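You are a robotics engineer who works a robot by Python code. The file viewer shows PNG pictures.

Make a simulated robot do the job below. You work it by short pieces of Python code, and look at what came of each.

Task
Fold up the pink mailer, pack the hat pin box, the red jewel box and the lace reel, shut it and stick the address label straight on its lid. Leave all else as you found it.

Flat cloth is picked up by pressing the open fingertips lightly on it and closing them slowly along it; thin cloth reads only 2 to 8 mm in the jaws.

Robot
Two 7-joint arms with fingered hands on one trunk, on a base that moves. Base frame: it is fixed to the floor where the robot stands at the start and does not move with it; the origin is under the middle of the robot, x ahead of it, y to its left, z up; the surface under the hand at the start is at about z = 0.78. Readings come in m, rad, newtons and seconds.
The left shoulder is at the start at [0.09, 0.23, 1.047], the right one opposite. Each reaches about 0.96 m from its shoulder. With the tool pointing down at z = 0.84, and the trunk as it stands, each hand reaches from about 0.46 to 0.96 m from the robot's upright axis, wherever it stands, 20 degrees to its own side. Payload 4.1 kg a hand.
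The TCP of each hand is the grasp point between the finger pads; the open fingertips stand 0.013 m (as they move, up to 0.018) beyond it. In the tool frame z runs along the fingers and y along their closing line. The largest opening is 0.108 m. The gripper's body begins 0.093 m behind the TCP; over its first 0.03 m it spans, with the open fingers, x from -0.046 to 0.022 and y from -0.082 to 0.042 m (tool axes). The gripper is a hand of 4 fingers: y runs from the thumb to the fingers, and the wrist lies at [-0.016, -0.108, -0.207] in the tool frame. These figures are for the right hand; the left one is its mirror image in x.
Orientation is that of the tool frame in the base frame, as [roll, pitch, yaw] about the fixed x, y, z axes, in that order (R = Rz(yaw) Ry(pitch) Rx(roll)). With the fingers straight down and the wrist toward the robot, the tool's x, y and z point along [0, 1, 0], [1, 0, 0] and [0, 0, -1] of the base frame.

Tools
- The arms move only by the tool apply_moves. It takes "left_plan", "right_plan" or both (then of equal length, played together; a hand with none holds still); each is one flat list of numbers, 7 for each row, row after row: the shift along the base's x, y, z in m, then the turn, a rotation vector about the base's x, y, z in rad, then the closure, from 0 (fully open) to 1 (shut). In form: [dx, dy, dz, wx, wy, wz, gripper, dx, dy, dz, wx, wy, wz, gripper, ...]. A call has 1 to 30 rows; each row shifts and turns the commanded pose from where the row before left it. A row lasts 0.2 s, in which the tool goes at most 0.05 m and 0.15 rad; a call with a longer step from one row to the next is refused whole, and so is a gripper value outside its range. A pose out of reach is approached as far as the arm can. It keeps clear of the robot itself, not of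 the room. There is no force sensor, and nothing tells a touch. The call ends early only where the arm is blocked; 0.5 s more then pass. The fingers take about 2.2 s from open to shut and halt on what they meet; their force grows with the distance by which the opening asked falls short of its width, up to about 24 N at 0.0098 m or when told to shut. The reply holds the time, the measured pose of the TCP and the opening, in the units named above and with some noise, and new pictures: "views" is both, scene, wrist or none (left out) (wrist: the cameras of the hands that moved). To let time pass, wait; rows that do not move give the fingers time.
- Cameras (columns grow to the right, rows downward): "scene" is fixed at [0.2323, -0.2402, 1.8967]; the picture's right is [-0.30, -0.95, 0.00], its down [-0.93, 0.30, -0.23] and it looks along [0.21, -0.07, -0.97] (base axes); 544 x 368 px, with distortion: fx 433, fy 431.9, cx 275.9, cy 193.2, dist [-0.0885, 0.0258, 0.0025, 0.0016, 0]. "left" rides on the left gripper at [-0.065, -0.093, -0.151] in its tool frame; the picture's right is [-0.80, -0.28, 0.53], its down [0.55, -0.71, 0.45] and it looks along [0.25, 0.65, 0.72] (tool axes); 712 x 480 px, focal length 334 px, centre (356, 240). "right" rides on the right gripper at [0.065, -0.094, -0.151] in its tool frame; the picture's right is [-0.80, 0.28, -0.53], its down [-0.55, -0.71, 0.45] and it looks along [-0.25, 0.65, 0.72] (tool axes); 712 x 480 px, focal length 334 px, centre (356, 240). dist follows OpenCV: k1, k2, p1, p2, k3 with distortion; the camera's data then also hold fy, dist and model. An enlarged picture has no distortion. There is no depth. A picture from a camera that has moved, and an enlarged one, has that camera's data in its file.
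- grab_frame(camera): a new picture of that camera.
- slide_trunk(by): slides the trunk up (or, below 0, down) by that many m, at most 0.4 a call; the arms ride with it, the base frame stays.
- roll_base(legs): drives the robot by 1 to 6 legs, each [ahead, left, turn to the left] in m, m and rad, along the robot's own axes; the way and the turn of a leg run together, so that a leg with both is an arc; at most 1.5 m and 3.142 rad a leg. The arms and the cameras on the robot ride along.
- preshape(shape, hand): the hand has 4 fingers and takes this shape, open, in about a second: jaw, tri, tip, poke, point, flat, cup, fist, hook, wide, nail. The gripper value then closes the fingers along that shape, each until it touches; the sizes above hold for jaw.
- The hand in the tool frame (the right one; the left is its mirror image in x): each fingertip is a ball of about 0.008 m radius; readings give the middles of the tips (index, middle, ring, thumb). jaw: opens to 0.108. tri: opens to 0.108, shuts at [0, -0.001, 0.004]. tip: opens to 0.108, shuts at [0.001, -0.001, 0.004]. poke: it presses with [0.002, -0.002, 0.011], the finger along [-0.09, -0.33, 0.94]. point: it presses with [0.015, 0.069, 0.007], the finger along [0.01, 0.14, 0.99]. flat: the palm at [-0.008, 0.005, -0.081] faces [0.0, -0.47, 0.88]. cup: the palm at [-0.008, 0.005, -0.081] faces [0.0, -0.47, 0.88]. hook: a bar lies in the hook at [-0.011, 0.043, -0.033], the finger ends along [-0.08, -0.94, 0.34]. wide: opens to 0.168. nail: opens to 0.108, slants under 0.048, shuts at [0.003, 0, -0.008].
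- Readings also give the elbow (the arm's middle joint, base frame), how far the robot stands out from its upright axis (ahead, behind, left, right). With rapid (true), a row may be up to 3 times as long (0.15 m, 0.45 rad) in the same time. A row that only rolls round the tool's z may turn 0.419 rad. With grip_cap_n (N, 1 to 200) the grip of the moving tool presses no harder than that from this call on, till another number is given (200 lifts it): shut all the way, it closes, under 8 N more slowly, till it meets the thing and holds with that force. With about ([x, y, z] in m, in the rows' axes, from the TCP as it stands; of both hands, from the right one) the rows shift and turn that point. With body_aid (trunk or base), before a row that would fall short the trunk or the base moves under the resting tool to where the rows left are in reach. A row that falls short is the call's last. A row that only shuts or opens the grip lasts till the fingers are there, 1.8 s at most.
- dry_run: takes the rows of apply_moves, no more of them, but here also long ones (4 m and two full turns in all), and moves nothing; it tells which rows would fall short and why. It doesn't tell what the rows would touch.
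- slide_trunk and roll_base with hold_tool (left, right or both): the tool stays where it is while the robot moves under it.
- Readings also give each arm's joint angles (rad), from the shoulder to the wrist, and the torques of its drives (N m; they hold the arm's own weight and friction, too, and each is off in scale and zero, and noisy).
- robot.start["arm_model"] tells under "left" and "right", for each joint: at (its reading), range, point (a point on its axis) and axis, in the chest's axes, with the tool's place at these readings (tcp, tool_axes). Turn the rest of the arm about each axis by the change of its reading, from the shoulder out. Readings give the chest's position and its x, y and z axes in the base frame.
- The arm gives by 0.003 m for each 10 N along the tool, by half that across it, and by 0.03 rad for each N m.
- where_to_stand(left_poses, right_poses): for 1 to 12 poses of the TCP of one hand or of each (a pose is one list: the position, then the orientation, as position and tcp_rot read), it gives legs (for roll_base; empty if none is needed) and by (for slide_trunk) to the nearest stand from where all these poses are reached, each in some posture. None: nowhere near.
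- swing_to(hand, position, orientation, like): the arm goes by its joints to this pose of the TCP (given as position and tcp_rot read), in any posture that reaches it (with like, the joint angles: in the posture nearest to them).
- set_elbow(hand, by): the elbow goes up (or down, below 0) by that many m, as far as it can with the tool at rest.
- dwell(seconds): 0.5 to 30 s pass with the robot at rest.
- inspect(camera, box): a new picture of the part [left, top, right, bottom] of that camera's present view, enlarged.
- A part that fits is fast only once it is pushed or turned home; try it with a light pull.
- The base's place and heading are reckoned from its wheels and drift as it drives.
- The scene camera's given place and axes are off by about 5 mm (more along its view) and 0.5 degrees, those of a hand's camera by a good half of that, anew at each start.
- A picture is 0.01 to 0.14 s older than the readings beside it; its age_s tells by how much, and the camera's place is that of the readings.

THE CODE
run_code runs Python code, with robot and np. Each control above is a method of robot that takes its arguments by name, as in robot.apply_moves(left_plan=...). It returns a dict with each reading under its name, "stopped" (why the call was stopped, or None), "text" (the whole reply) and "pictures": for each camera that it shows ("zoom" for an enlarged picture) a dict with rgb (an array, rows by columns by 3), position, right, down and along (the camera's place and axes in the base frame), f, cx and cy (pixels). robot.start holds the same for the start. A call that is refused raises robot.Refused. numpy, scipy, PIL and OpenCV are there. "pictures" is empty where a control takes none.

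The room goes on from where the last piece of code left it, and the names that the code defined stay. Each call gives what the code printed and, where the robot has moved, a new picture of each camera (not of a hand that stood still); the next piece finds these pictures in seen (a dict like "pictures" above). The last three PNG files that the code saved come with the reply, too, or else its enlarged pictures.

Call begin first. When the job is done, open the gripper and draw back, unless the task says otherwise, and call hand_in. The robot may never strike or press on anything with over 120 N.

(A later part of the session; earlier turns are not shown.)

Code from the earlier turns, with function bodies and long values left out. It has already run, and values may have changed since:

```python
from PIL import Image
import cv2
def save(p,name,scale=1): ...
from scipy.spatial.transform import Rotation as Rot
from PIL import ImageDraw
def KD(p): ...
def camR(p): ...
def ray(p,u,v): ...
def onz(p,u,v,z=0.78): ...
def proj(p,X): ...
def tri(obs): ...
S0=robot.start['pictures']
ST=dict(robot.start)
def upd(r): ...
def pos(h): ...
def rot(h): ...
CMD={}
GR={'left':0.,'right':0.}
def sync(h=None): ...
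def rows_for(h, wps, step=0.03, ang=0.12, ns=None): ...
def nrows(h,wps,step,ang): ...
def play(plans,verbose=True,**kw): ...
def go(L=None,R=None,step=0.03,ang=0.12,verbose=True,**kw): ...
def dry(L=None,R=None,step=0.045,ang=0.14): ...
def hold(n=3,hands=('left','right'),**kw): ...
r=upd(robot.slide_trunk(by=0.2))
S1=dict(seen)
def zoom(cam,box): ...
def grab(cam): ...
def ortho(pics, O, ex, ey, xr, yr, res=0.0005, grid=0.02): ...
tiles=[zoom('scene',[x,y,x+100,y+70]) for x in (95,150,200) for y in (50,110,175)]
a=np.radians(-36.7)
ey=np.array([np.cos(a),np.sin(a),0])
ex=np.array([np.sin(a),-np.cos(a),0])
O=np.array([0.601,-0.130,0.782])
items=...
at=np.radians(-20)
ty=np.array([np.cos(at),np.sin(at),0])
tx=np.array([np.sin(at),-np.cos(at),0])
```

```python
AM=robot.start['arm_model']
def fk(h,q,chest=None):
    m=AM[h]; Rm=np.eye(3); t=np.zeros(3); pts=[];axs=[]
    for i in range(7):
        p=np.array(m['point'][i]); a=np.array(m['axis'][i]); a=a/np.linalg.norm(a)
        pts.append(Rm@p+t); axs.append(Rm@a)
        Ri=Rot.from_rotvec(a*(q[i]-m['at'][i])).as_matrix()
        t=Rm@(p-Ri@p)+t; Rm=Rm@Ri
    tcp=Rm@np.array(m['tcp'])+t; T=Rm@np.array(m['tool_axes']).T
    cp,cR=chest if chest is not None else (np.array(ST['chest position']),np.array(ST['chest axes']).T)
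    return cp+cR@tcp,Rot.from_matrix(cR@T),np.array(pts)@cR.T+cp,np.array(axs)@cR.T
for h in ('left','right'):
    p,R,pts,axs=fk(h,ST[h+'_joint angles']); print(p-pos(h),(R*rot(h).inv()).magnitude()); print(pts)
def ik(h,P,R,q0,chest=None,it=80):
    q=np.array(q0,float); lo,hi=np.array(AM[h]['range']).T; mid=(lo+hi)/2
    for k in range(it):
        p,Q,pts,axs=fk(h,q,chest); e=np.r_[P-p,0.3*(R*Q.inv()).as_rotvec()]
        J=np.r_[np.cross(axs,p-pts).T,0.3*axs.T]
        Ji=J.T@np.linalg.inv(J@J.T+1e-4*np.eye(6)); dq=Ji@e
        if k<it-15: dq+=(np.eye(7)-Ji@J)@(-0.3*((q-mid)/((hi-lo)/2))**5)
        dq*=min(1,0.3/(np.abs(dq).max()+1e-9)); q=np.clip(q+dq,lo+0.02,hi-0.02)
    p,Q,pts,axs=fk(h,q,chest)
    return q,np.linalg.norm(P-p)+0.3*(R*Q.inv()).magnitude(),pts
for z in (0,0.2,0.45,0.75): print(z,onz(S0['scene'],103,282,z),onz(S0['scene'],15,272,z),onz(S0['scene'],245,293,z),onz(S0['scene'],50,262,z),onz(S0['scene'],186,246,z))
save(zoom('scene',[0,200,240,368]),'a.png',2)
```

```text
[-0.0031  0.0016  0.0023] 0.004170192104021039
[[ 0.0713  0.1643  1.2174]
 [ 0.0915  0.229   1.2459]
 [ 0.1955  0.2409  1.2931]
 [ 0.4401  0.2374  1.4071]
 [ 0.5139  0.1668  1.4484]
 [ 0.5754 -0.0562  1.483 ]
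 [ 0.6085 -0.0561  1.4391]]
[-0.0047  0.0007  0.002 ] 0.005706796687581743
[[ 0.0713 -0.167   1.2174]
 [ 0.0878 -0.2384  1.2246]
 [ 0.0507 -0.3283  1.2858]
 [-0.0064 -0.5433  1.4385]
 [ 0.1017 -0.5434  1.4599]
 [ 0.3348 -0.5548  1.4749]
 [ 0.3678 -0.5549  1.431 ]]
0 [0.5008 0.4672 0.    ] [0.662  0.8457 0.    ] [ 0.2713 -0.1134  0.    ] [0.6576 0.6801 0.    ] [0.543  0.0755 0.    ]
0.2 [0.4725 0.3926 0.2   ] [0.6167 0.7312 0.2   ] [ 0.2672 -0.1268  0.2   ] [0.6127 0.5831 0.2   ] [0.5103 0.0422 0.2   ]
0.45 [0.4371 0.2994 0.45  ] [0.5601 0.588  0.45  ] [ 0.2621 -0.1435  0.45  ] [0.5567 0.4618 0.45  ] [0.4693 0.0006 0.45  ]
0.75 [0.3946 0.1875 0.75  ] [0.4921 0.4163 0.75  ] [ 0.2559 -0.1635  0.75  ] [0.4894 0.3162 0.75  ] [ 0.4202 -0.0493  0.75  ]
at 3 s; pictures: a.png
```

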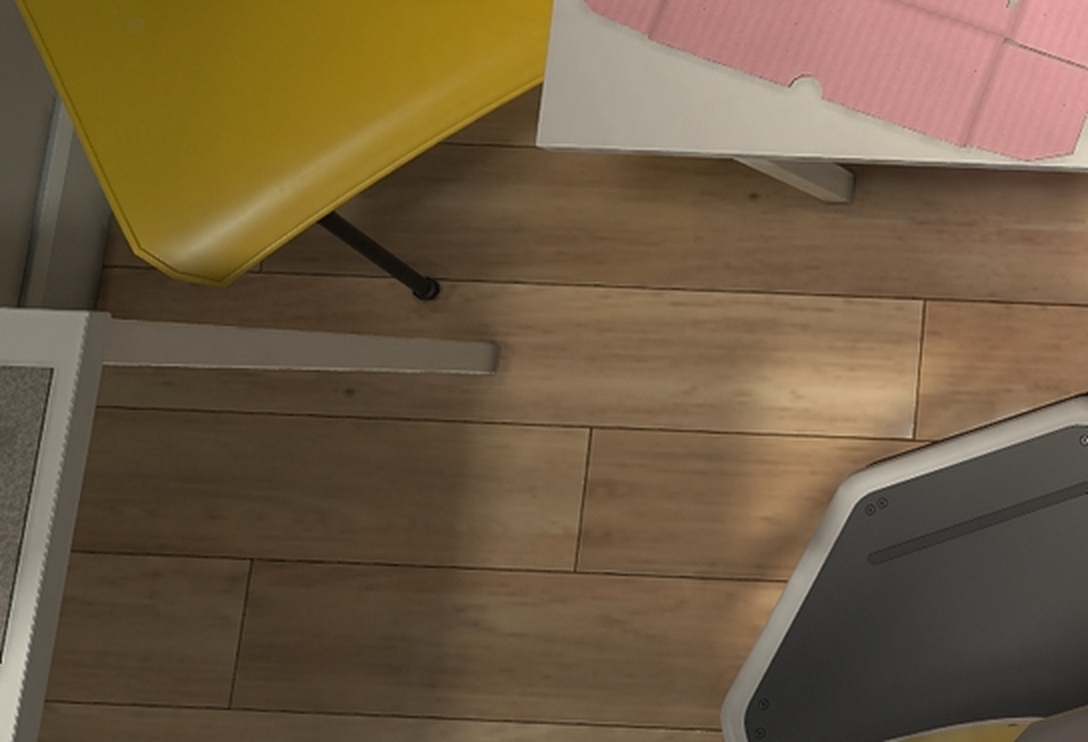

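```python
TH=np.radians(-20)
eF=np.array([np.cos(TH),np.sin(TH),0]); eR=np.array([np.sin(TH),-np.cos(TH),0]); eZ=np.array([0,0,1.])
def W(x,y,z): return x*eR+y*eF+z*eZ      # table coords: x right, y forward
def Tc(P): P=np.asarray(P); return np.stack([P@eR,P@eF,P@eZ],-1)
RT=Rot.from_matrix(np.array([eR,eF,eZ]).T)
def drive_to(x,y,th=0):
    bx,by,bh=ST['robot x, y, heading']; P=W(x,y,0); d=P[:2]-[bx,by]
    c,s=np.cos(bh),np.sin(bh); legs=[[float(c*d[0]+s*d[1]),float(-s*d[0]+c*d[1]),0.]]
    if abs(TH+th-bh)>0.01: legs.append([0.,0.,float(TH+th-bh)])
    return legs
legs=drive_to(-0.05,-0.08); print(legs)
r=upd(robot.roll_base(legs=legs)); print(r['text']); sync()
```

```text
[[-0.057046423727515894, 0.07426193984749122, 0.0], [0.0, 0.0, -0.3440658503988659]]
time: 5.8
left_position: [0.5632, -0.2255, 1.2733]
left_tcp_rot: [-3.139, -0.001, 1.227]
left_grip_width: 0.1077
left_shape: jaw
left_fingertips: [[-0.0096, 0.0607, 0.0043], [0.0099, 0.0618, 0.0031], [0.028, 0.0622, 0.0004], [0.0067, -0.0604, 0.0022]]
left_joint angles: [1.951, 0.522, -1.201, 1.093, -1.796, 1.529, -2.159]
left_joint torques: [18.14, 8.37, 6.36, -2.28, 0.34, -0.95, -0.02]
left_elbow: [0.4372, 0.1528, 1.4082]
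right_position: [0.179, -0.5832, 1.2666]
right_tcp_rot: [-3.141, -0.001, 1.227]
right_grip_width: 0.1077
right_shape: jaw
right_fingertips: [[0.0092, 0.061, 0.0044], [-0.0097, 0.0616, 0.0043], [-0.0285, 0.0623, 0.0003], [-0.0073, -0.0615, 0.0025]]
right_joint angles: [0.86, 2.311, -0.644, 2.075, 2.07, -0.963, 0.284]
right_joint torques: [6.03, 10.27, 8.84, -5.0, -1.25, 0.45, 0.34]
right_elbow: [-0.2435, -0.4332, 1.4397]
trunk travel left (down, up): [-0.724, 0.216]
robot x, y, heading: [-0.0579, 0.0759, -0.344]
stands out: [0.768, 0.289, 0.315, 0.623]
chest position: [-0.0545, 0.0713, 1.2175]
chest axes: [[0.9412, -0.3377, -0.0029], [0.3377, 0.9412, 0.002], [0.0021, -0.0029, 1.0]]
at 6 s; pictures: scene, right, left
```

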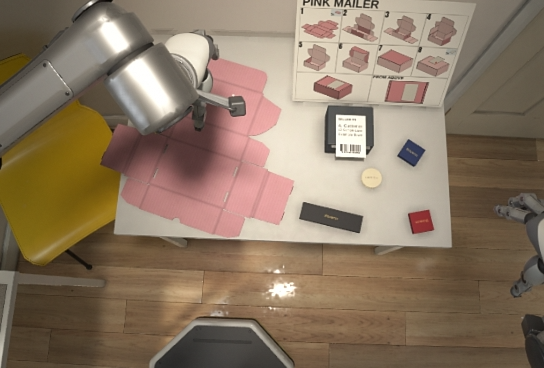

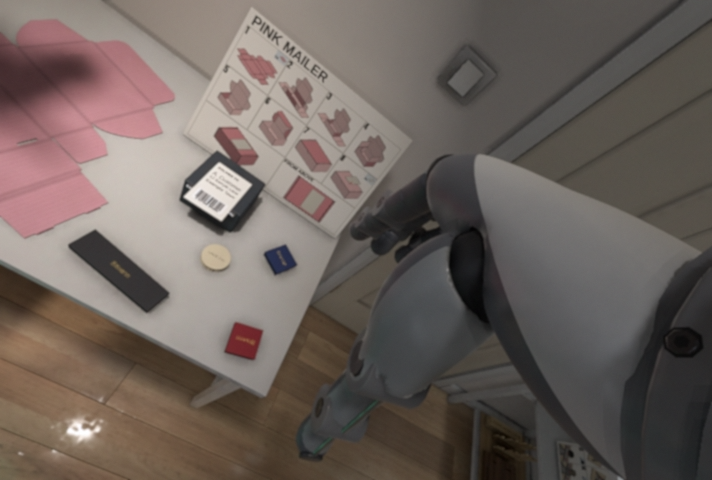

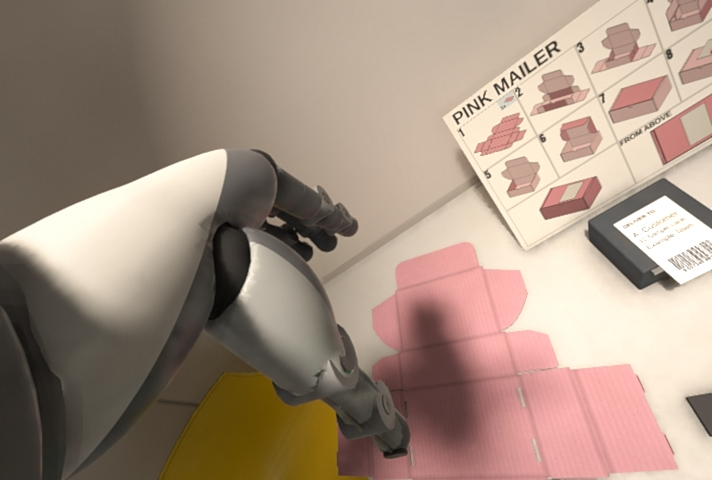

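```python
def ori(y,z):
    z=np.array(z,float); z/=np.linalg.norm(z); y=np.array(y,float); y-=z*(y@z); y/=np.linalg.norm(y)
    return RT*Rot.from_matrix(np.array([np.cross(y,z),y,z]).T)
def rz(d): return Rot.from_rotvec(eZ*np.radians(d))
def rR(d): return Rot.from_rotvec(eR*np.radians(d))
def rF(d): return Rot.from_rotvec(eF*np.radians(d))
DOWN=ori([0,1,0],[0,0,-1])
def D(yaw=0,pitch=0,roll=0): return rz(yaw)*rR(pitch)*rF(roll)*DOWN   # pitch>0: fingers lift forward
HS=ori([1,0,0],[0,1,0])
print(dry(L=(W(-0.35,0.5,1.15),DOWN),R=(W(0.15,0.6,1.15),HS)))
```

```text
right hand would fall short: row 8, 10, 11, 12, 13, 14, 15 (row 8: joint 4 at its end (1 is at the shoulder); short by 0.007 m and 0.035 rad; another posture of the arm reaches the last pose; with body_aid the robot looks for a place from which the rows are in reach)
left fingertips at the last pose, as now bent (base frame): [[0.644, 0.13, 1.148], [0.651, 0.147, 1.148], [0.658, 0.164, 1.152], [0.535, 0.187, 1.15]]
right fingertips at the last pose, as now bent (base frame): [[0.495, -0.403, 1.159], [0.495, -0.404, 1.14], [0.491, -0.403, 1.122], [0.535, -0.288, 1.143]]
at 6 s; pictures: scene
```

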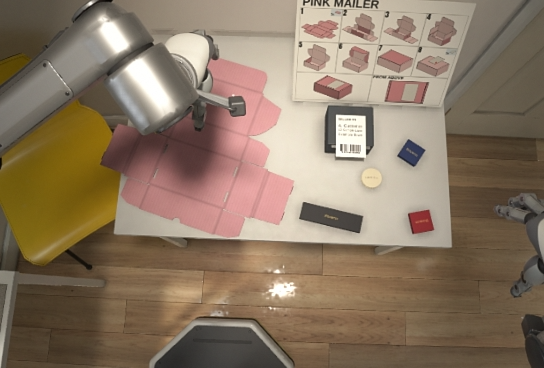

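```python
HS2=rz(45)*HS
print(dry(L=[(W(-0.35,0.5,1.2),DOWN),(None,None)],R=[(W(0.35,0.6,1.2),DOWN),(W(0.1,0.68,1.15),HS2)]))
```

```text
every row is in reach
left fingertips at the last pose, as now bent (base frame): [[0.643, 0.129, 1.198], [0.65, 0.147, 1.198], [0.657, 0.164, 1.202], [0.534, 0.186, 1.2]]
right fingertips at the last pose, as now bent (base frame): [[0.635, -0.378, 1.16], [0.635, -0.379, 1.141], [0.632, -0.381, 1.123], [0.582, -0.268, 1.144]]
at 6 s; pictures: scene
```

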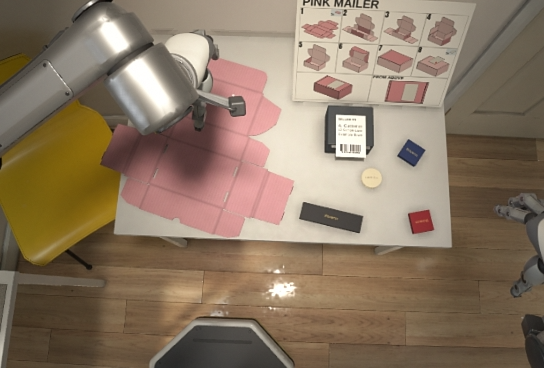

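```python
go(L=[(W(-0.35,0.5,1.2),DOWN),(None,None)],R=[(W(0.35,0.6,1.2),DOWN),(W(0.1,0.68,1.15),HS2)],step=0.045,ang=0.14)
def zoomat(cam,P,half,pic=None):
    p=pic or grab(cam); u,v=proj(p,P)[0]; H,Wd=p['rgb'].shape[:2]; hw=half; hh=half*H/Wd
    u=np.clip(u,hw,Wd-hw); v=np.clip(v,hh,H-hh)
    return zoom(cam,[u-hw,v-hh,u+hw,v+hh])
def handview(h='right'):
    Rm=rot(h).as_matrix(); c=pos(h)+Rm@np.array([0,0,-0.06])
    z=zoomat('scene',c,85,S0['scene'])
    return ortho([z],pos(h)+Rm[:,0]*0.005,Rm[:,1],Rm[:,2],(-0.12,0.14),(-0.16,0.04),res=0.0005)
def sheet(ims,nc,name):
    w,h=ims[0].size; nr=(len(ims)+nc-1)//nc; S=Image.new('RGB',(w*nc,h*nr))
    for i,m in enumerate(ims): S.paste(m,((i%nc)*w,(i//nc)*h))
    S.save(name)
def shape(h,s):
    r=upd(robot.preshape(shape=s,hand=h)); GR[h]=0.; return r
def grip(h,g,**kw): return play({h:[[0]*6+[g]]*2},verbose=False,**kw)
ims=[handview()]; print('jaw',ST['right_fingertips'])
for s in ('poke','point','flat','hook','nail'):
    shape('right',s); ims.append(handview()); print(s,ST['right_fingertips'],ST['right_grip_width'])
sheet(ims,2,'a.png')
```

```text
left pos [0.5892 0.1603 1.2036] err [-0.0004  0.0024  0.0036] rerr 0.006 w 0.1077
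right pos [ 0.6066 -0.3228  1.151 ] err [0.0018 0.0037 0.001 ] rerr 0.002 w 0.1077
jaw [[0.0092, 0.061, 0.0044], [-0.0097, 0.0616, 0.0043], [-0.0285, 0.0623, 0.0003], [-0.0073, -0.0615, 0.0025]]
poke [[0.0015, 0.0035, 0.0042], [-0.0089, -0.0019, -0.0487], [-0.0269, -0.0072, -0.0544], [0.0072, -0.0011, -0.0418]] 0.0001
point [[0.0151, 0.0687, 0.0011], [-0.011, -0.0083, -0.0593], [-0.0268, -0.0099, -0.0622], [0.0113, 0.036, -0.0286]] 0.0001
flat [[0.0114, 0.098, -0.0192], [-0.0121, 0.1064, -0.014], [-0.0338, 0.096, -0.017], [0.0145, 0.0528, -0.029]] 0.0001
hook [[0.0089, 0.0517, -0.0121], [-0.0109, 0.0441, -0.0079], [-0.0298, 0.0352, -0.017], [0.0123, 0.0459, -0.0221]] 0.04
nail [[-0.0005, 0.0597, 0.0026], [-0.0098, -0.0023, -0.046], [-0.0267, -0.0064, -0.0574], [-0.0068, -0.055, 0.0046]] 0.1006
at 18 s; pictures: scene, right, left, a.png
```

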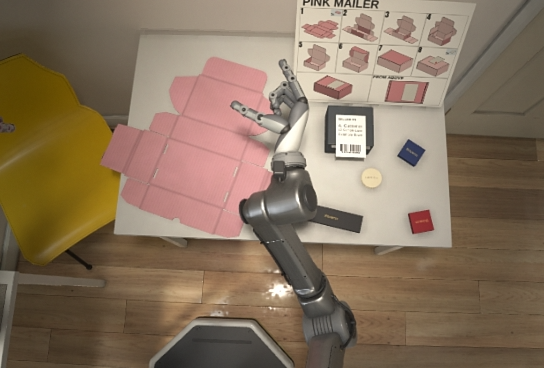

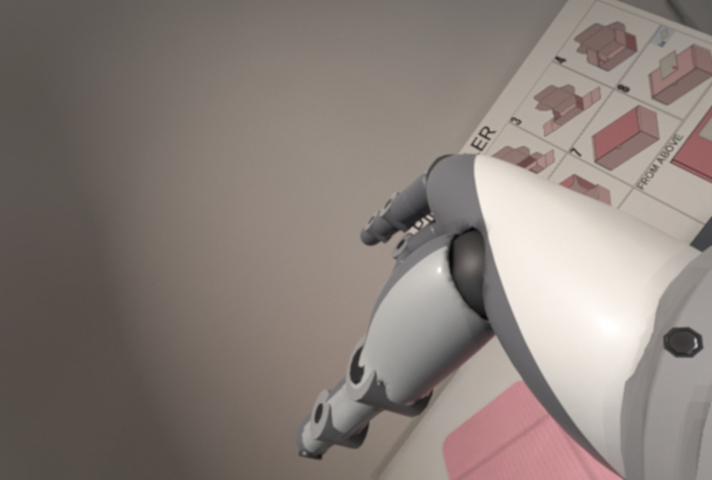

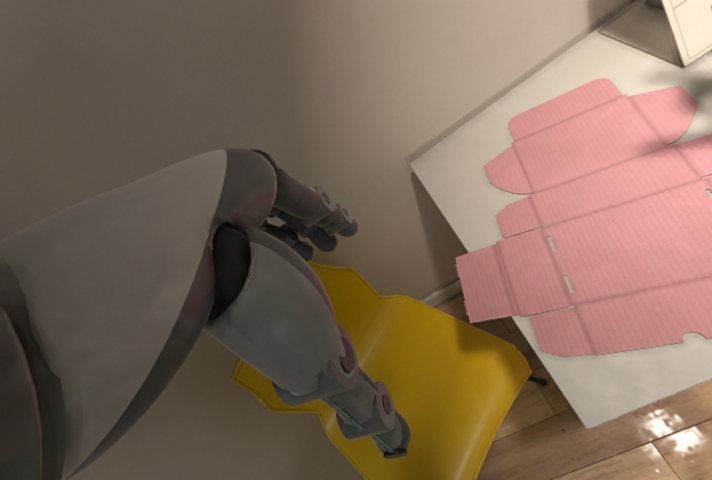

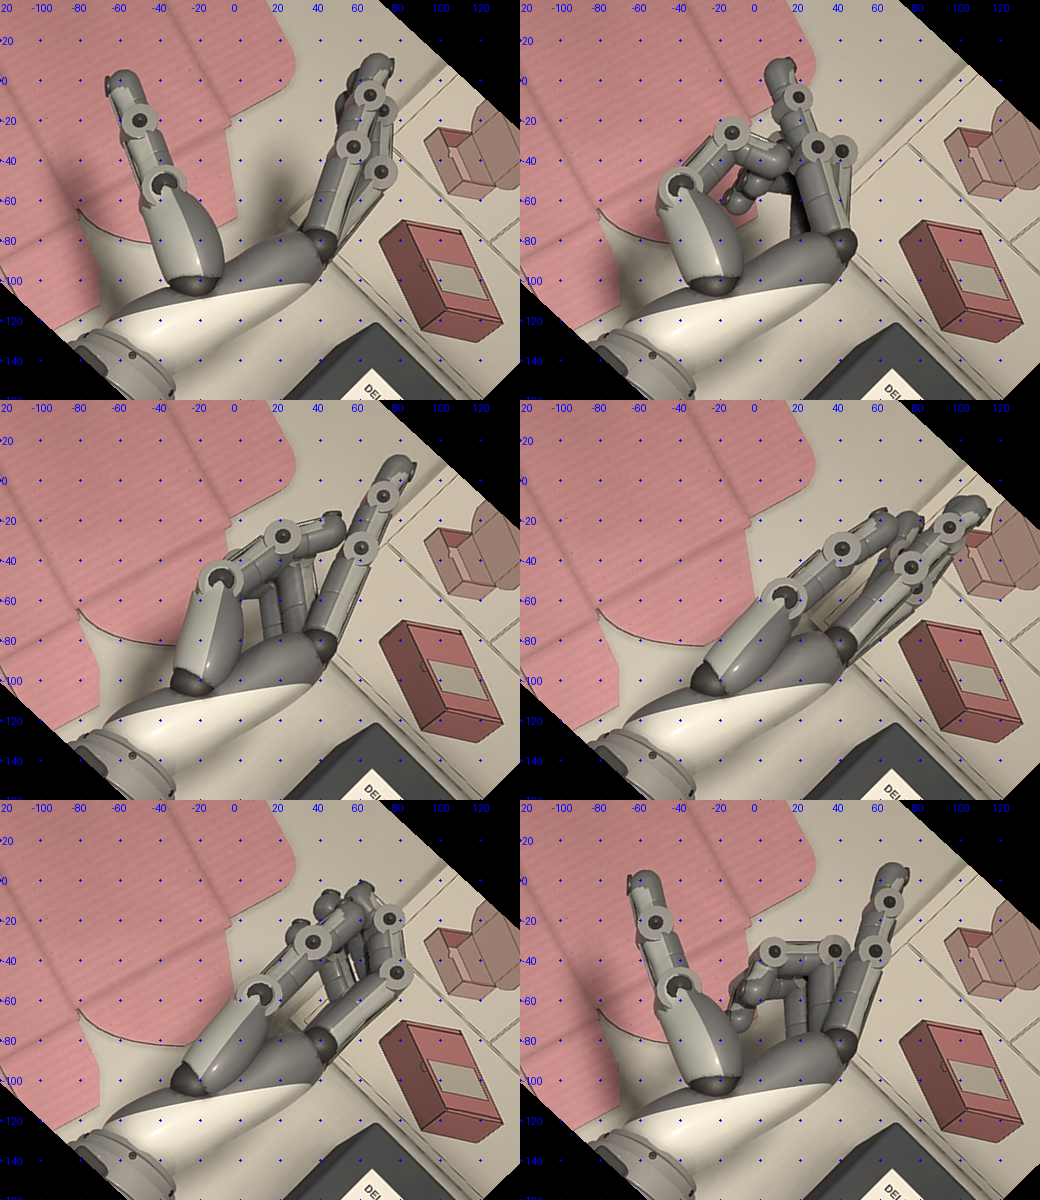

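```python
def handview2(h='right'):
    Rm=rot(h).as_matrix(); c=pos(h)+Rm@np.array([0,0,-0.02])
    z=zoomat('scene',c,48,S0['scene'])
    return ortho([z],pos(h),Rm[:,1],Rm[:,2],(-0.065,0.065),(-0.07,0.02),res=0.00025,grid=0.01)
ims=[]
for g in (0.5,0.62,0.75,1.0):
    grip('right',g); ims.append(handview2()); print(g,ST['right_fingertips'],ST['right_grip_width'])
shape('right','jaw')
for g in (0.7,1.0):
    grip('right',g); ims.append(handview2()); print(g,ST['right_fingertips'],ST['right_grip_width'])
sheet(ims,2,'a.png')
```

```text
0.5 [[0.0003, 0.0348, -0.0048], [-0.0085, -0.0043, -0.0502], [-0.0271, -0.0074, -0.0602], [-0.0023, -0.0357, -0.0058]] 0.0542
0.62 [[0.0006, 0.0271, -0.0082], [-0.0099, -0.0045, -0.0515], [-0.0267, -0.0076, -0.06], [-0.0008, -0.0292, -0.0085]] 0.0393
0.75 [[0.002, 0.0202, -0.0082], [-0.0099, -0.0045, -0.0515], [-0.0267, -0.0076, -0.06], [-0.0004, -0.0221, -0.0087]] 0.0269
1.0 [[0.0021, 0.0053, -0.0078], [-0.009, -0.0041, -0.0541], [-0.0272, -0.009, -0.0622], [0.0027, -0.005, -0.0097]] 0.0003
0.7 [[0.008, 0.0224, 0.0032], [-0.0103, 0.0233, 0.0039], [-0.027, 0.0251, 0.0007], [-0.0021, -0.0246, 0.0021]] 0.0325
1.0 [[0.0093, 0.0034, 0.004], [-0.0102, 0.003, 0.0033], [-0.0271, 0.0039, -0.0007], [0.0017, -0.005, 0.0026]] 0.0001
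at 29 s; pictures: scene, right, a.png
```

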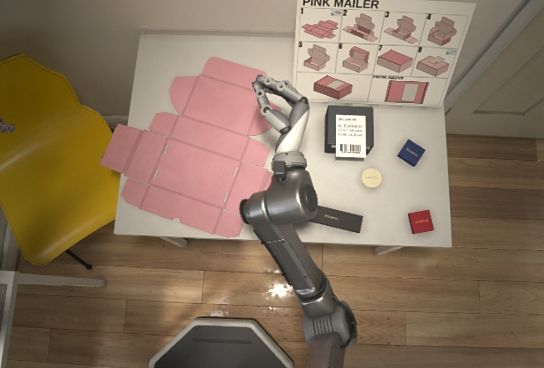

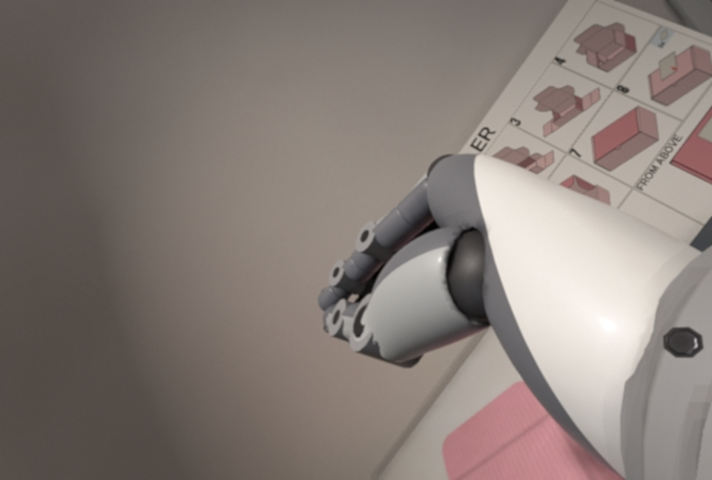

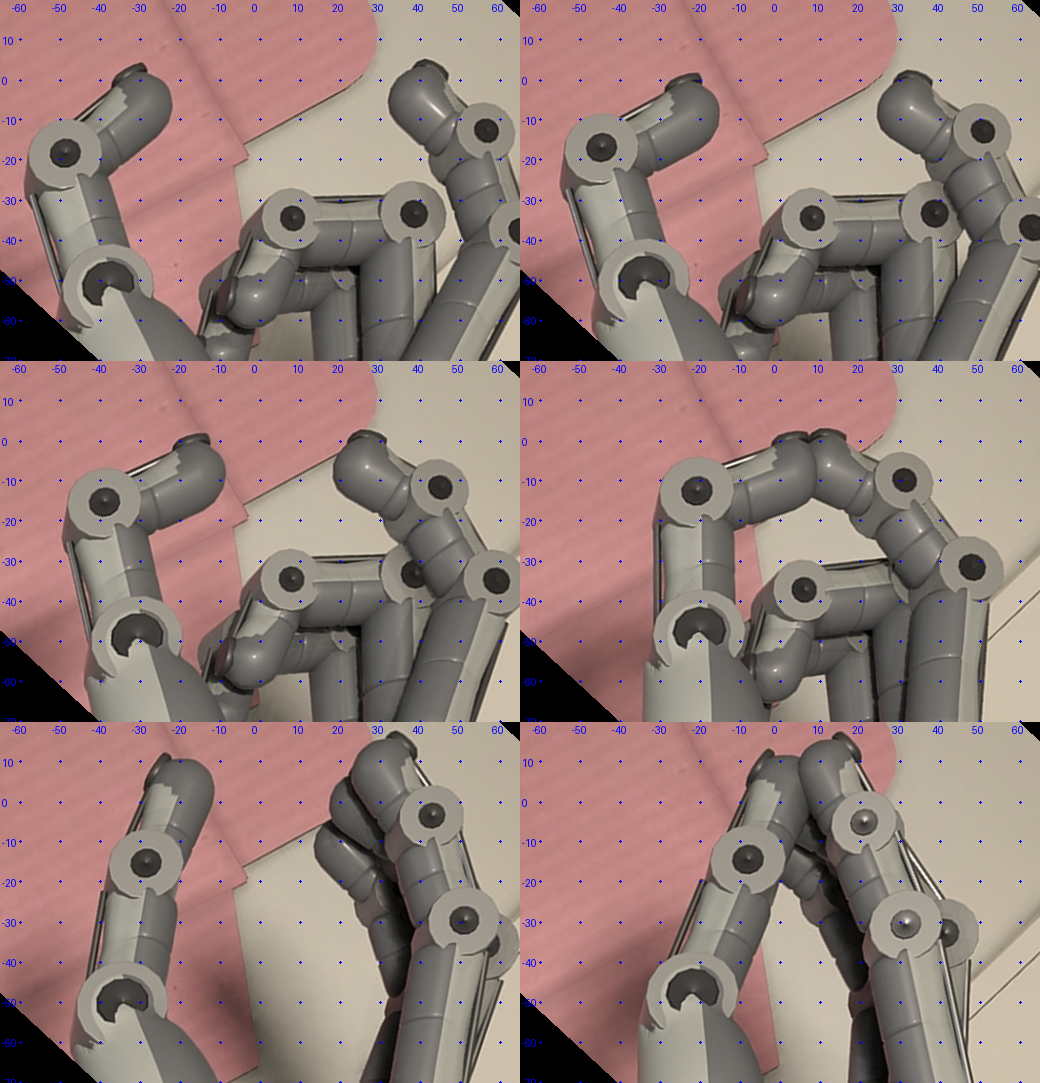

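```python
shape('right','jaw')
CAMT={'right':(np.array([0.065,-0.094,-0.151]),np.array([[-0.80,0.28,-0.53],[-0.55,-0.71,0.45],[-0.25,0.65,0.72]]).T),
      'left':(np.array([-0.065,-0.093,-0.151]),np.array([[-0.80,-0.28,0.53],[0.55,-0.71,0.45],[0.25,0.65,0.72]]).T)}
def lookpose(h,target,R,dist,px=None):
    px=px or ((190,270) if h=='right' else (522,270))
    c,M=CAMT[h]; d=M@np.array([(px[0]-356)/334,(px[1]-240)/334,1]); d/=np.linalg.norm(d)
    return np.array(target)-R.apply(c+d*dist)
views=[]
tg=O+ey*0.06
for h,sg in (('right',1),('left',-1)):
    if h=='left': go(R=(W(0.35,0.55,1.15),D()),step=0.045,ang=0.14)
    for yaw,pit,rol,dist in ((0,0,0,0.42),(40,0,0,0.38),(-25,0,0,0.38),(10,25,0,0.38),(15,-15,20,0.38),(0,0,-15,0.36)):
        R_=D(yaw*sg,pit,rol*sg); P_=lookpose(h,tg,R_,dist)
        a={'R' if h=='right' else 'L':(P_,R_)}
        t=dry(**a)
        if not t.startswith('every'): print(h,yaw,pit,rol,Tc(P_),t[:200]); continue
        go(**a,step=0.045,ang=0.14); robot.dwell(seconds=0.5)
        r=upd(robot.grab_frame(camera=h)); views.append((h,r['pictures'][h],pos(h),rot(h)))
go(L=(W(-0.35,0.5,1.15),D()),step=0.045,ang=0.14)
sheet([Image.fromarray(v[1]['rgb']).resize((356,240)) for v in views],4,'a.png')
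```

```text
right pos [ 0.5463 -0.2328  1.0158] err [0.001  0.0036 0.0014] rerr 0.005 w 0.1068
right pos [ 0.6316 -0.277   0.9776] err [ 0.0029  0.0009 -0.0003] rerr 0.005 w 0.1069
right pos [ 0.5395 -0.1942  0.9795] err [0.0005 0.0005 0.0016] rerr 0.005 w 0.1069
right pos [ 0.4987 -0.2371  0.9347] err [-0.0005  0.0021 -0.0006] rerr 0.009 w 0.1069
right pos [ 0.6197 -0.3204  0.9431] err [0.001  0.0028 0.0009] rerr 0.004 w 0.1069
right pos [ 0.5875 -0.1909  0.9799] err [0.0011 0.0024 0.0013] rerr 0.006 w 0.1069
right pos [ 0.397  -0.5154  1.15  ] err [-0.0001  0.0016 -0.    ] rerr 0.004 w 0.1069
left pos [ 0.6144 -0.0439  1.0158] err [0.0004 0.0009 0.0014] rerr 0.006 w 0.1076
left 40 0 0 [-0.179   0.6851  0.9779] left hand would fall short: row 5 (row 5: joint 7 at its end (1 is at the shoulder); short by 0.02 m and 0.14 rad; another posture of the arm reaches the last pose; with body_aid the robot looks for a
left pos [ 0.5825 -0.0723  0.981 ] err [0.0002 0.0008 0.0031] rerr 0.004 w 0.1076
left pos [ 0.5793 -0.0115  0.9376] err [-0.0013  0.0014  0.0028] rerr 0.005 w 0.1076
left 15 -15 20 [-0.2246  0.691   0.9425] left hand would fall short: row 6 (row 6: joint 7 at its end (1 is at the shoulder); short by 0.003 m and 0.017 rad; another posture of the arm reaches the last pose; with body_aid the robot looks for
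left pos [ 0.6172 -0.103   0.9803] err [-0.0006  0.0012  0.0017] rerr 0.003 w 0.1076
left pos [0.5893 0.1615 1.1537] err [-0.0003  0.0036  0.0037] rerr 0.006 w 0.1076
at 61 s; pictures: scene, right, left, a.png
```

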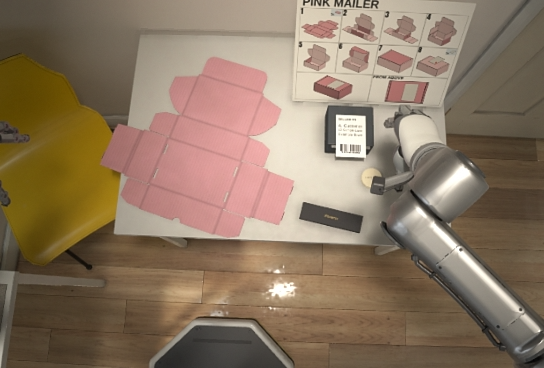

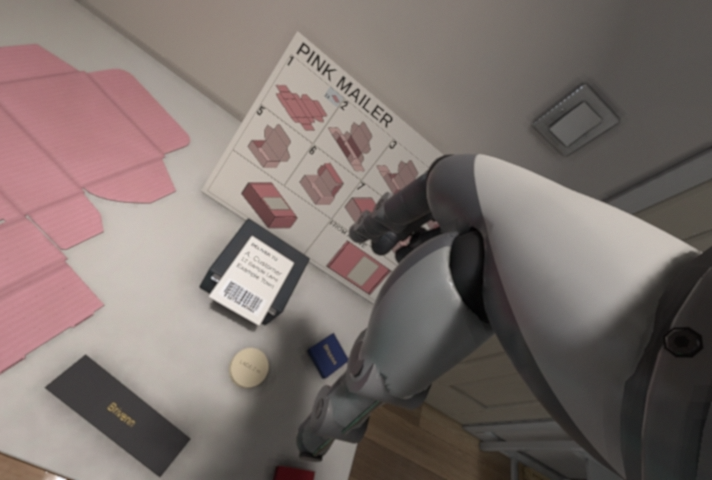

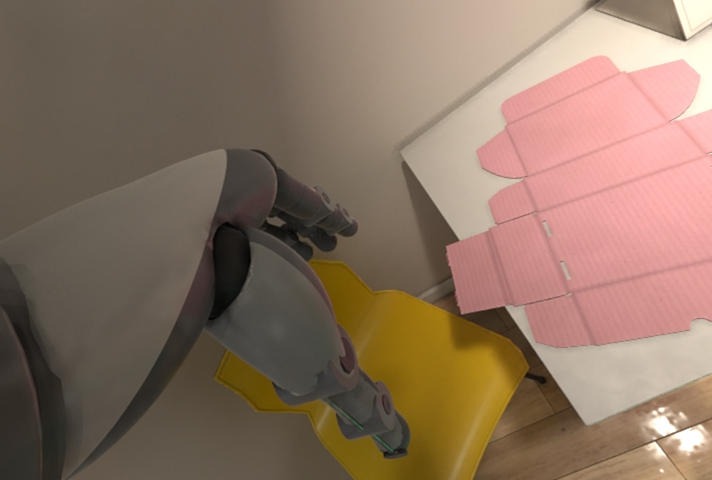

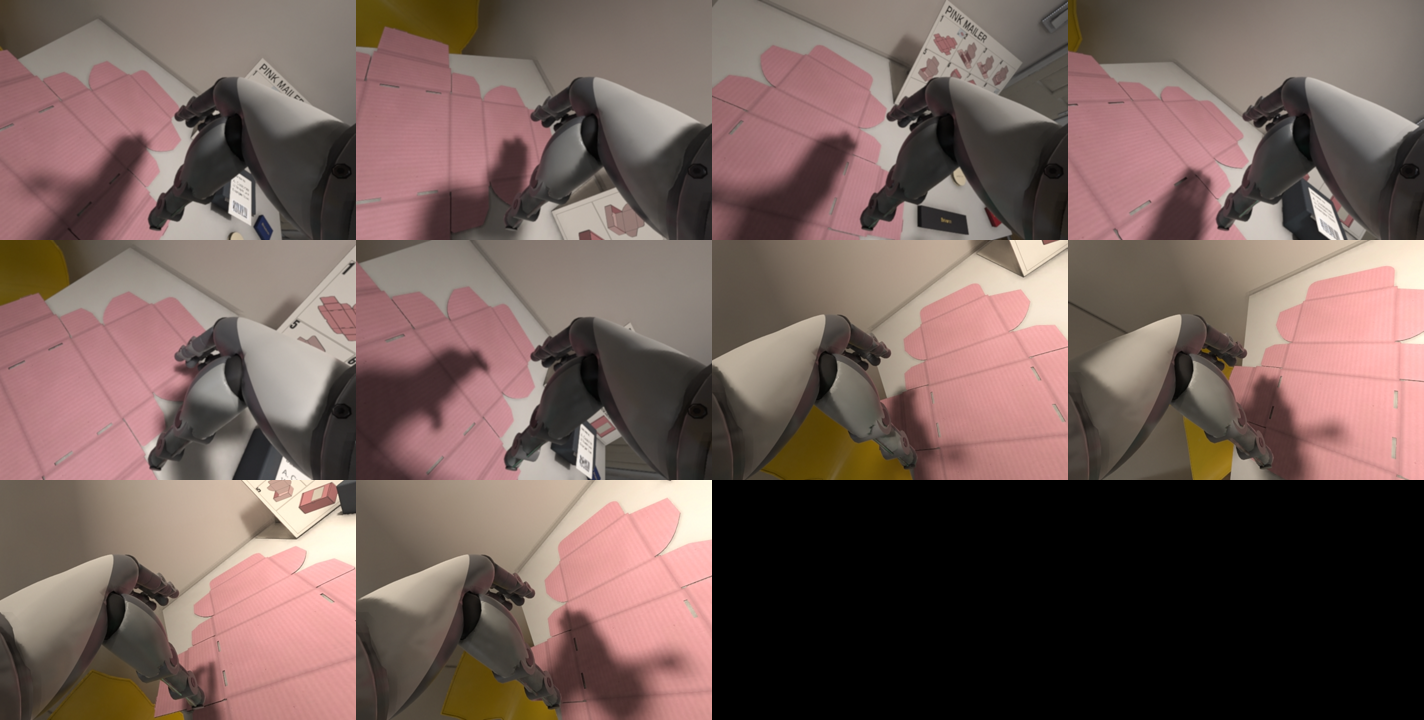

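```python
from scipy.optimize import least_squares
FE=np.array([(-100,48.5),(-100,20),(-100,-24),(-100,-52),(102.5,49),(102.5,20.5),(102.5,-23.5),(102.5,-52),(2,-135),(-167,-126),(171,-125),(260,62),(260,-64),(-168,122),(171,122),(-160,245),(162,246),(-96,272),(98,272),(-99,141),(101,141),(-257,61),(-257,-65),(-84,333),(85,333),(-168,68),(171,69),(-168,-74),(171,-74)])/1000
def pinkness(I):
    a=cv2.GaussianBlur(np.asarray(I).astype('f4'),(0,0),1.0); return (a[...,0]-a[...,1])/(a[...,0]+a[...,1]+5)
res=0.0005; XR=(-0.30,0.30); YR=(-0.18,0.38)
ref=pinkness(ortho([S1['scene']]+tiles,O,ex,ey,XR,YR,res,0))
allv=[(h,p) for h,p,_,_ in views]+[('left',seen['left']),('right',seen['right'])]
obs=[]
for vi,(h,p) in enumerate(allv):
    I=ortho([p],O,ex,ey,XR,YR,res,0); im=pinkness(I); valid=np.asarray(I).sum(-1)>0; sh=[]
    for fi,(x,y) in enumerate(FE):
        u=int(round((x-XR[0])/res)); v=int(round((YR[1]-y)/res)); a=22; s=28
        if not valid[v-a-12:v+a+12,u-a-12:u+a+12].all(): continue
        m=cv2.matchTemplate(im[v-a-s:v+a+s+1,u-a-s:u+a+s+1],ref[v-a:v+a+1,u-a:u+a+1],cv2.TM_CCOEFF_NORMED)
        _,mx,_,(i,j)=cv2.minMaxLoc(m)
        if mx>0.85 and 0<i<2*s and 0<j<2*s:
            dx=(i-s)*res; dy=-(j-s)*res
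            obs.append((vi,fi,proj(p,O+ex*(x+dx)+ey*(y+dy))[0])); sh.append((dx,dy))
    print(vi,h,len(sh),np.median(sh,0)*1000 if sh else None)
def mount(h,p,P,R): return R.inv().apply(p['position']-P),R.inv().as_matrix()@camR(p)
for h,p,P,R in views[::3]: print(h,*mount(h,p,P,R))
```

```text
0 right 15 [ -2. -11.]
1 right 17 [ 0.5 -9.5]
2 right 17 [ -5.5 -10.5]
3 right 13 [ -2.5 -10.5]
4 right 18 [ -3.   -10.75]
5 right 16 [ -3.25 -11.25]
6 left 16 [-2.   -2.75]
7 left 18 [-2. -3.]
8 left 15 [-1. -2.]
9 left 13 [-3.  -3.5]
10 left 17 [-2.  -2.5]
11 right 10 [ -0.5 -11. ]
right [ 0.0621 -0.0944 -0.1515] [[-0.7998 -0.5461 -0.2492]
 [ 0.2804 -0.707   0.6493]
 [-0.5307  0.4493  0.7186]]
right [ 0.0631 -0.0935 -0.1512] [[-0.7977 -0.55   -0.2473]
 [ 0.2791 -0.7004  0.6569]
 [-0.5345  0.455   0.7122]]
left [-0.0655 -0.0932 -0.152 ] [[-0.798   0.5489  0.2487]
 [-0.2831 -0.7058  0.6495]
 [ 0.5321  0.4479  0.7185]]
left [-0.065  -0.0943 -0.1508] [[-0.797   0.5499  0.2498]
 [-0.2816 -0.7044  0.6516]
 [ 0.5343  0.4489  0.7163]]
at 61 s; pictures: none, as the robot has not moved
```

```python
def corr(p,x):
    q=dict(p); M=camR(p); q['position']=np.array(p['position'])+M@x[:3]; M2=M@Rot.from_rotvec(x[3:6]).as_matrix()
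    q['right'],q['down'],q['along']=M2.T; return q
def pj(p,X):
    c=(np.atleast_2d(X)-p['position'])@camR(p); return c[:,:2]/c[:,2:]*p['f']+[p['cx'],p['cy']]
X0=np.array([O+ex*x+ey*y for x,y in FE]); nv=len(allv); nf=len(FE)
sc=dict(tiles[0]); sc_uv=pj(sc,X0)
byv=[([o[1] for o in obs if o[0]==vi],np.array([o[2] for o in obs if o[0]==vi])) for vi in range(nv)]
def resid(x):
    c={'right':x[0:6],'left':x[6:12],'scene':x[12:18]}; X=X0+x[18:18+3*nf].reshape(-1,3); V=x[18+3*nf:].reshape(-1,6); r=[]
    for vi,(h,p) in enumerate(allv):
        r.append(((pj(corr(corr(p,c[h]),V[vi]),X[byv[vi][0]])-byv[vi][1])/0.6).ravel())
    r.append(((pj(corr(sc,c['scene']),X)-sc_uv)/1.0).ravel())
    r.append(x[0:12]/np.tile([.003]*3+[.006]*3,2)); r.append(x[12:18]/np.array([.008]*3+[.012]*3))
    r.append((V/np.array([.0008]*3+[.002]*3)).ravel()); r.append(x[18:18+3*nf]/0.05)
    return np.concatenate(r)
s=least_squares(resid,np.zeros(18+3*nf+6*nv),loss='soft_l1',x_scale=0.002)
x=s.x; CAL={'right':x[0:6],'left':x[6:12],'scene':x[12:18]}; print(CAL, np.sqrt(np.mean(s.fun**2)))
XF=X0+x[18:18+3*nf].reshape(-1,3)
for f,X,i in zip(FE,XF,range(99)): print(f*1000,np.round(np.array([(X-O)@ex,(X-O)@ey,X[2]])*1000,1),sum(o[1]==i for o in obs))
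```

```text
{'right': array([ 0.0035, -0.0013, -0.0003,  0.0052,  0.0037, -0.0029]), 'left': array([ 0.0004, -0.0017,  0.001 , -0.005 , -0.0004,  0.0018]), 'scene': array([-0.0016,  0.0043, -0.0021,  0.    , -0.002 ,  0.0031])} 1.1094349241602144
[-100.    48.5] [-102.7   43.2  782.7] 10
[-100.   20.] [-102.6   15.6  782.9] 11
[-100.  -24.] [-102.9  -29.   782.6] 6
[-100.  -52.] [-103.   -56.2  782.5] 7
[102.5  49. ] [100.4  43.6 782.2] 8
[102.5  20.5] [100.2  15.2 783.7] 9
[102.5 -23.5] [100.1 -29.  782.5] 6
[102.5 -52. ] [100.1 -57.3 783.3] 5
[   2. -135.] [  -1.  -140.   782.4] 0
[-167. -126.] [-171.1 -130.3  780.7] 1
[ 171. -125.] [ 168.2 -130.4  781.8] 0
[260.  62.] [257.9  56.1 783.5] 1
[260. -64.] [257.5 -69.5 781.3] 0
[-168.  122.] [-169.9  117.2  784.1] 11
[171. 122.] [169.2 116.3 783.9] 8
[-160.  245.] [-161.6  240.2  783.9] 12
[162. 246.] [160.3 240.5 783.8] 8
[-96. 272.] [-97.7 267.5 783. ] 11
[ 98. 272.] [ 96.3 266.8 783.3] 8
[-99. 141.] [-102.1  136.9  781.8] 10
[101. 141.] [ 99.3 135.6 783. ] 11
[-257.   61.] [-259.4   57.1  784.4] 5
[-257.  -65.] [-259.1  -69.3  784.9] 2
[-84. 333.] [-85.1 327.8 784. ] 10
[ 85. 333.] [ 83.6 327.3 784. ] 7
[-168.   68.] [-170.2   63.4  783.3] 10
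[171.  69.] [168.9  63.3 783.3] 6
[-168.  -74.] [-170.9  -78.4  783. ] 2
[171. -74.] [168.3 -79.3 781.6] 0
at 61 s; pictures: none, as the robot has not moved
```

```python
def zoom(cam,box): return corr(upd(robot.inspect(camera=cam,box=[int(b) for b in box]))['pictures']['zoom'],CAL[cam])
def grab(cam): return corr(upd(robot.grab_frame(camera=cam))['pictures'][cam],CAL[cam])
SC=corr(S0['scene'],CAL['scene'])
print(ST['left_joint angles'],ST['right_joint angles'])
rng=np.random.default_rng(0)
def postures(h,P,R,n=25):
    lo,hi=np.array(AM[h]['range']).T; out=[]
    for k in range(n):
        q,e,pts=ik(h,P,R,rng.uniform(lo,hi)*0.8,it=100)
        if e<0.002 and not any(np.abs(q-o[0]).max()<0.4 for o in out): out.append((q,np.min(np.minimum(q-lo,hi-q)),Tc(pts[3])))
    return out
for h,x in (('left',-0.2),('right',0.1)):
    print(h)
    for o in postures(h,W(x,0.58,0.85),D()): print(np.round(o[0],2),round(o[1],2),o[2])
```

```text
[1.372, 1.494, -0.993, 1.932, -1.737, 1.295, -2.334] [1.424, 1.621, -1.255, 2.073, 1.347, -1.089, 0.901]
left
[ 1.4   0.86 -1.64  1.64 -2.29  0.94 -1.72] 0.58 [-0.4733  0.3465  1.2281]
[ 0.58  0.47 -0.69  1.83  0.26 -1.5   0.89] 0.5 [-0.4239  0.2296  0.9407]
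[ 0.9   0.8  -1.21  1.89  0.48 -1.28  1.37] 0.62 [-0.5021  0.2867  1.0696]
right
[ 0.89  0.82 -1.22  1.9   0.48 -1.27  1.38] 0.61 [0.4021 0.2873 1.0746]
[ 1.4   0.88 -1.65  1.65 -2.29  0.93 -1.71] 0.57 [0.3716 0.347  1.2313]
at 61 s; pictures: none, as the robot has not moved
```

```python
def swing(h,P,R,like=None):
    a=dict(hand=h,position=[float(v) for v in P],orientation=[float(v) for v in R.as_euler('xyz')])
    if like is not None: a['like']=[float(v) for v in like]
    r=upd(robot.swing_to(**a)); CMD[h]=[np.array(P),R]
    print(r['stopped'],Tc(pos(h)),pos(h)-P,ST[h+'_joint angles'])
    if r['stopped']: sync(h)
P_=W(-0.3,0.58,1.1); q,e,_=ik('left',P_,D(),ST['right_joint angles']); print(q,e)
try: swing('left',P_,D(),q)
except robot.Refused as e: print('refused',e)
```

```text
[ 1.4379  1.2664 -1.3111  2.0975  1.0949 -1.2228  1.2635] 4.867374602019414e-16
None [-0.3002  0.5809  1.0998] [ 0.0009 -0.0001 -0.0002] [1.389, 1.265, -1.248, 2.11, 1.086, -1.253, 1.253]
at 65 s; pictures: scene, left
```

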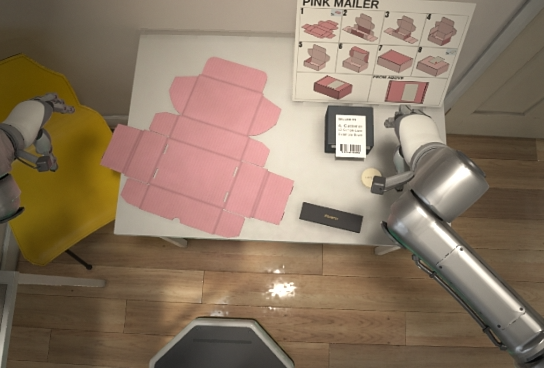

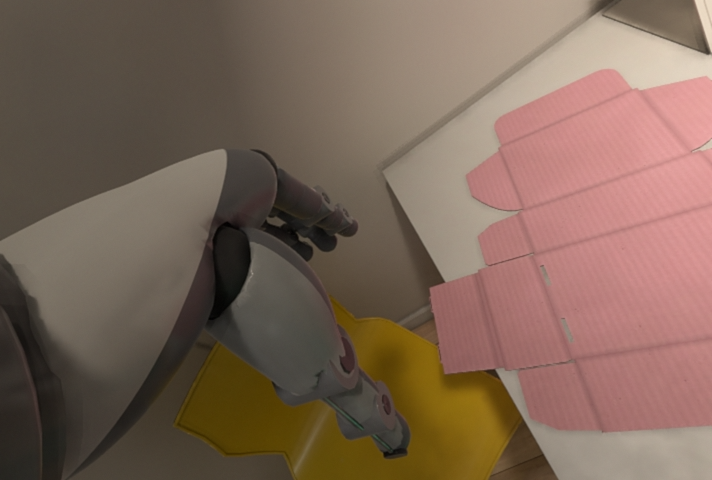

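```python
BX=dict(O=O+ex*(-0.0013)+ey*(-0.0067),a=-16.7); BX['O'][2]=0.781
def bax():
    R=rz(BX['a']); return R.apply(eR),R.apply(eF)
def B(x,y,z=0):
    a,b=bax(); return BX['O']+(a*x+b*y+eZ*z)/1000
def Bc(P):
    a,b=bax(); d=np.asarray(P)-BX['O']; return np.round(np.stack([d@a,d@b,d@eZ],-1)*1000,1)
def DB(yaw=0,pitch=0,roll=0): return D(yaw+BX['a'],pitch,roll)
def tips(h): return pos(h)+rot(h).apply(np.array(ST[h+'_fingertips']))
def tipoff(h,i=0): return np.array(ST[h+'_fingertips'][i])
def at(h,P,R,off=None,g=None):
    off=tipoff(h) if off is None else np.array(off)
    return (np.array(P)-R.apply(off),R,g)
shape('left','poke'); print(ST['left_fingertips'])
RL=DB(-55)
print(dry(L=[at('left',B(-40,20,150),RL),at('left',B(-40,20,20),RL)]))
go(L=[at('left',B(-40,20,150),RL),at('left',B(-40,20,20),RL)])
off=tipoff('left')
for z in (16,13,11,10,9,8,7,6,5):
    go(L=at('left',B(-40,20,z),RL,off),verbose=False); hold(2,('left',),verbose=False)
    print(z,Bc(tips('left')[0]),(pos('left')-CMD['left'][0])*1000,ST['left_fingertips'][0],ST['left_joint torques'])
```

```text
[[-0.0031, 0.0039, 0.0052], [0.0096, -0.0045, -0.0479], [0.0268, -0.0075, -0.0528], [-0.0066, -0.0012, -0.04]]
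every row is in reach
left fingertips at the last pose, as now bent (base frame): [[0.636, -0.105, 0.801], [0.65, -0.097, 0.854], [0.667, -0.094, 0.859], [0.634, -0.1, 0.846]]
left pos [ 0.6391 -0.1001  0.8065] err [-0.0005  0.0009  0.0003] rerr 0.004 w 0.0002
16 [-40.1  19.2  14.9] [-0.5505  0.6034 -1.1   ] [-0.0023, 0.0002, 0.0038] [19.14, 6.82, 7.09, 0.74, -0.31, 0.52, 0.07]
13 [-41.2  20.1  13. ] [ 0.8495  0.9034 -0.    ] [-0.0023, 0.0002, 0.0038] [19.55, 7.64, 7.19, 0.9, -0.28, 0.52, 0.05]
11 [-40.8  20.2  10.9] [ 0.6495  0.5034 -0.1   ] [-0.0023, 0.0002, 0.0038] [19.42, 7.43, 7.03, 0.69, -0.25, 0.5, 0.05]
10 [-39.   20.8  11. ] [-0.5505 -0.4966 -0.1   ] [-0.0017, 0.001, 0.0027] [18.35, 7.04, 6.47, 0.8, -0.19, 0.14, 0.04]
9 [-38.3  19.7  10.3] [-0.4505 -0.6966  0.9   ] [-0.0031, 0.0007, 0.0034] [17.8, 7.05, 6.16, 0.56, -0.28, 0.1, -0.01]
8 [-39.5  21.8  12.5] [ 1.1495 -1.2966  3.3   ] [-0.0023, 0.0004, 0.0026] [16.82, 7.96, 5.74, 0.18, -0.39, -0.09, -0.14]
7 [-39.8  21.7  12.5] [ 1.2495 -0.9966  4.3   ] [-0.0023, 0.0004, 0.0026] [16.55, 7.05, 5.19, -0.1, -0.41, -0.24, -0.18]
6 [-39.6  21.8  12.5] [ 1.2495 -1.1966  5.3   ] [-0.0023, 0.0004, 0.0026] [15.77, 7.34, 4.41, -0.05, -0.45, -0.38, -0.17]
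5 [-39.4  20.3  10.8] [ 0.8495 -1.9966  5.2   ] [-0.0033, -0.0011, 0.0032] [15.18, 7.24, 4.51, -0.34, -0.51, -0.5, -0.17]
at 79 s; pictures: scene, left
```

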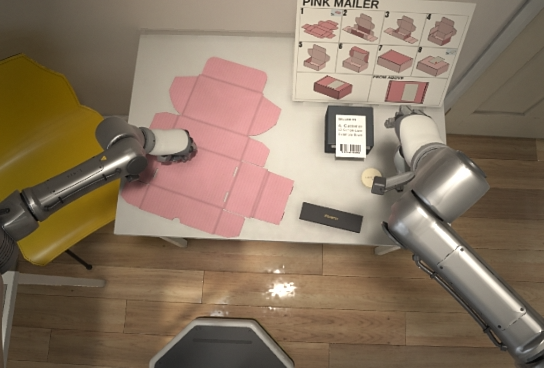

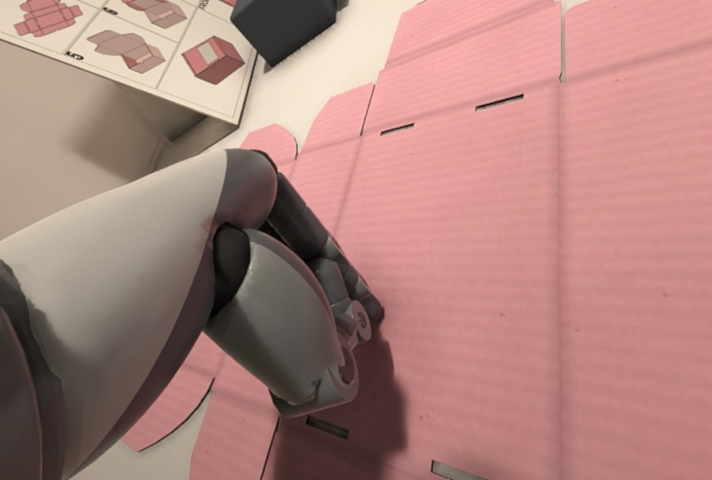

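```python
shape('right','nail'); grip('right',0.58); print(ST['right_fingertips'])
RN=DB(0,10); offT=tipoff('right',3)
wp=[at('right',B(35,-153,150),RN,offT),at('right',B(35,-153,20),RN,offT)]
print(dry(R=wp))
go(R=wp)
for z in (14,12,11,10,9,8,7):
    go(R=at('right',B(35,-153,z),RN,offT),verbose=False); hold(2,('right',),verbose=False)
    print(z,Bc(tips('right')[3]),(pos('right')-CMD['right'][0])*1000,ST['right_fingertips'][3],ST['right_joint torques'])
save(zoomat('left',B(35,-145,5),70),'a.png')
```

```text
[[0.0011, 0.0302, -0.0081], [-0.0107, -0.0036, -0.0509], [-0.0276, -0.0067, -0.0602], [-0.0009, -0.0306, -0.0094]]
every row is in reach
right fingertips at the last pose, as now bent (base frame): [[0.502, -0.095, 0.811], [0.463, -0.079, 0.848], [0.449, -0.09, 0.856], [0.453, -0.061, 0.802]]
right pos [ 0.4797 -0.0786  0.799 ] err [0.0009 0.0012 0.0019] rerr 0.007 w 0.0452
14 [  33.5 -154.4   15.7] [-0.1247  2.1425  1.5436] [-0.0009, -0.0306, -0.0094] [21.9, 3.44, 8.4, 2.88, -1.48, -0.87, 0.32]
12 [  34.  -153.8   13.3] [-0.0247  1.3425  1.1436] [-0.0009, -0.0306, -0.0094] [22.08, 3.4, 8.33, 2.91, -1.49, -0.87, 0.31]
11 [  34.5 -153.    13.2] [0.2753 0.4425 2.0436] [-0.0009, -0.0306, -0.0094] [21.66, 3.47, 8.25, 2.82, -1.56, -0.82, 0.3]
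10 [  34.  -152.8   10.8] [0.7753 0.7425 0.6436] [-0.0009, -0.0306, -0.0094] [22.12, 3.01, 8.43, 2.89, -1.48, -0.84, 0.29]
9 [  34.2 -152.7   10.3] [0.7753 0.5425 1.1436] [-0.0009, -0.0306, -0.0094] [22.34, 2.83, 8.37, 2.82, -1.47, -0.87, 0.31]
8 [  33.6 -153.     9.5] [0.8753 1.2425 1.3436] [-0.0009, -0.0306, -0.0094] [21.84, 3.49, 8.24, 2.91, -1.47, -0.87, 0.3]
7 [  33.5 -154.1    8.8] [0.0753 1.9425 1.6436] [-0.0009, -0.0306, -0.0094] [21.9, 3.07, 8.27, 2.85, -1.44, -0.84, 0.31]
at 96 s; pictures: scene, right, a.png
```

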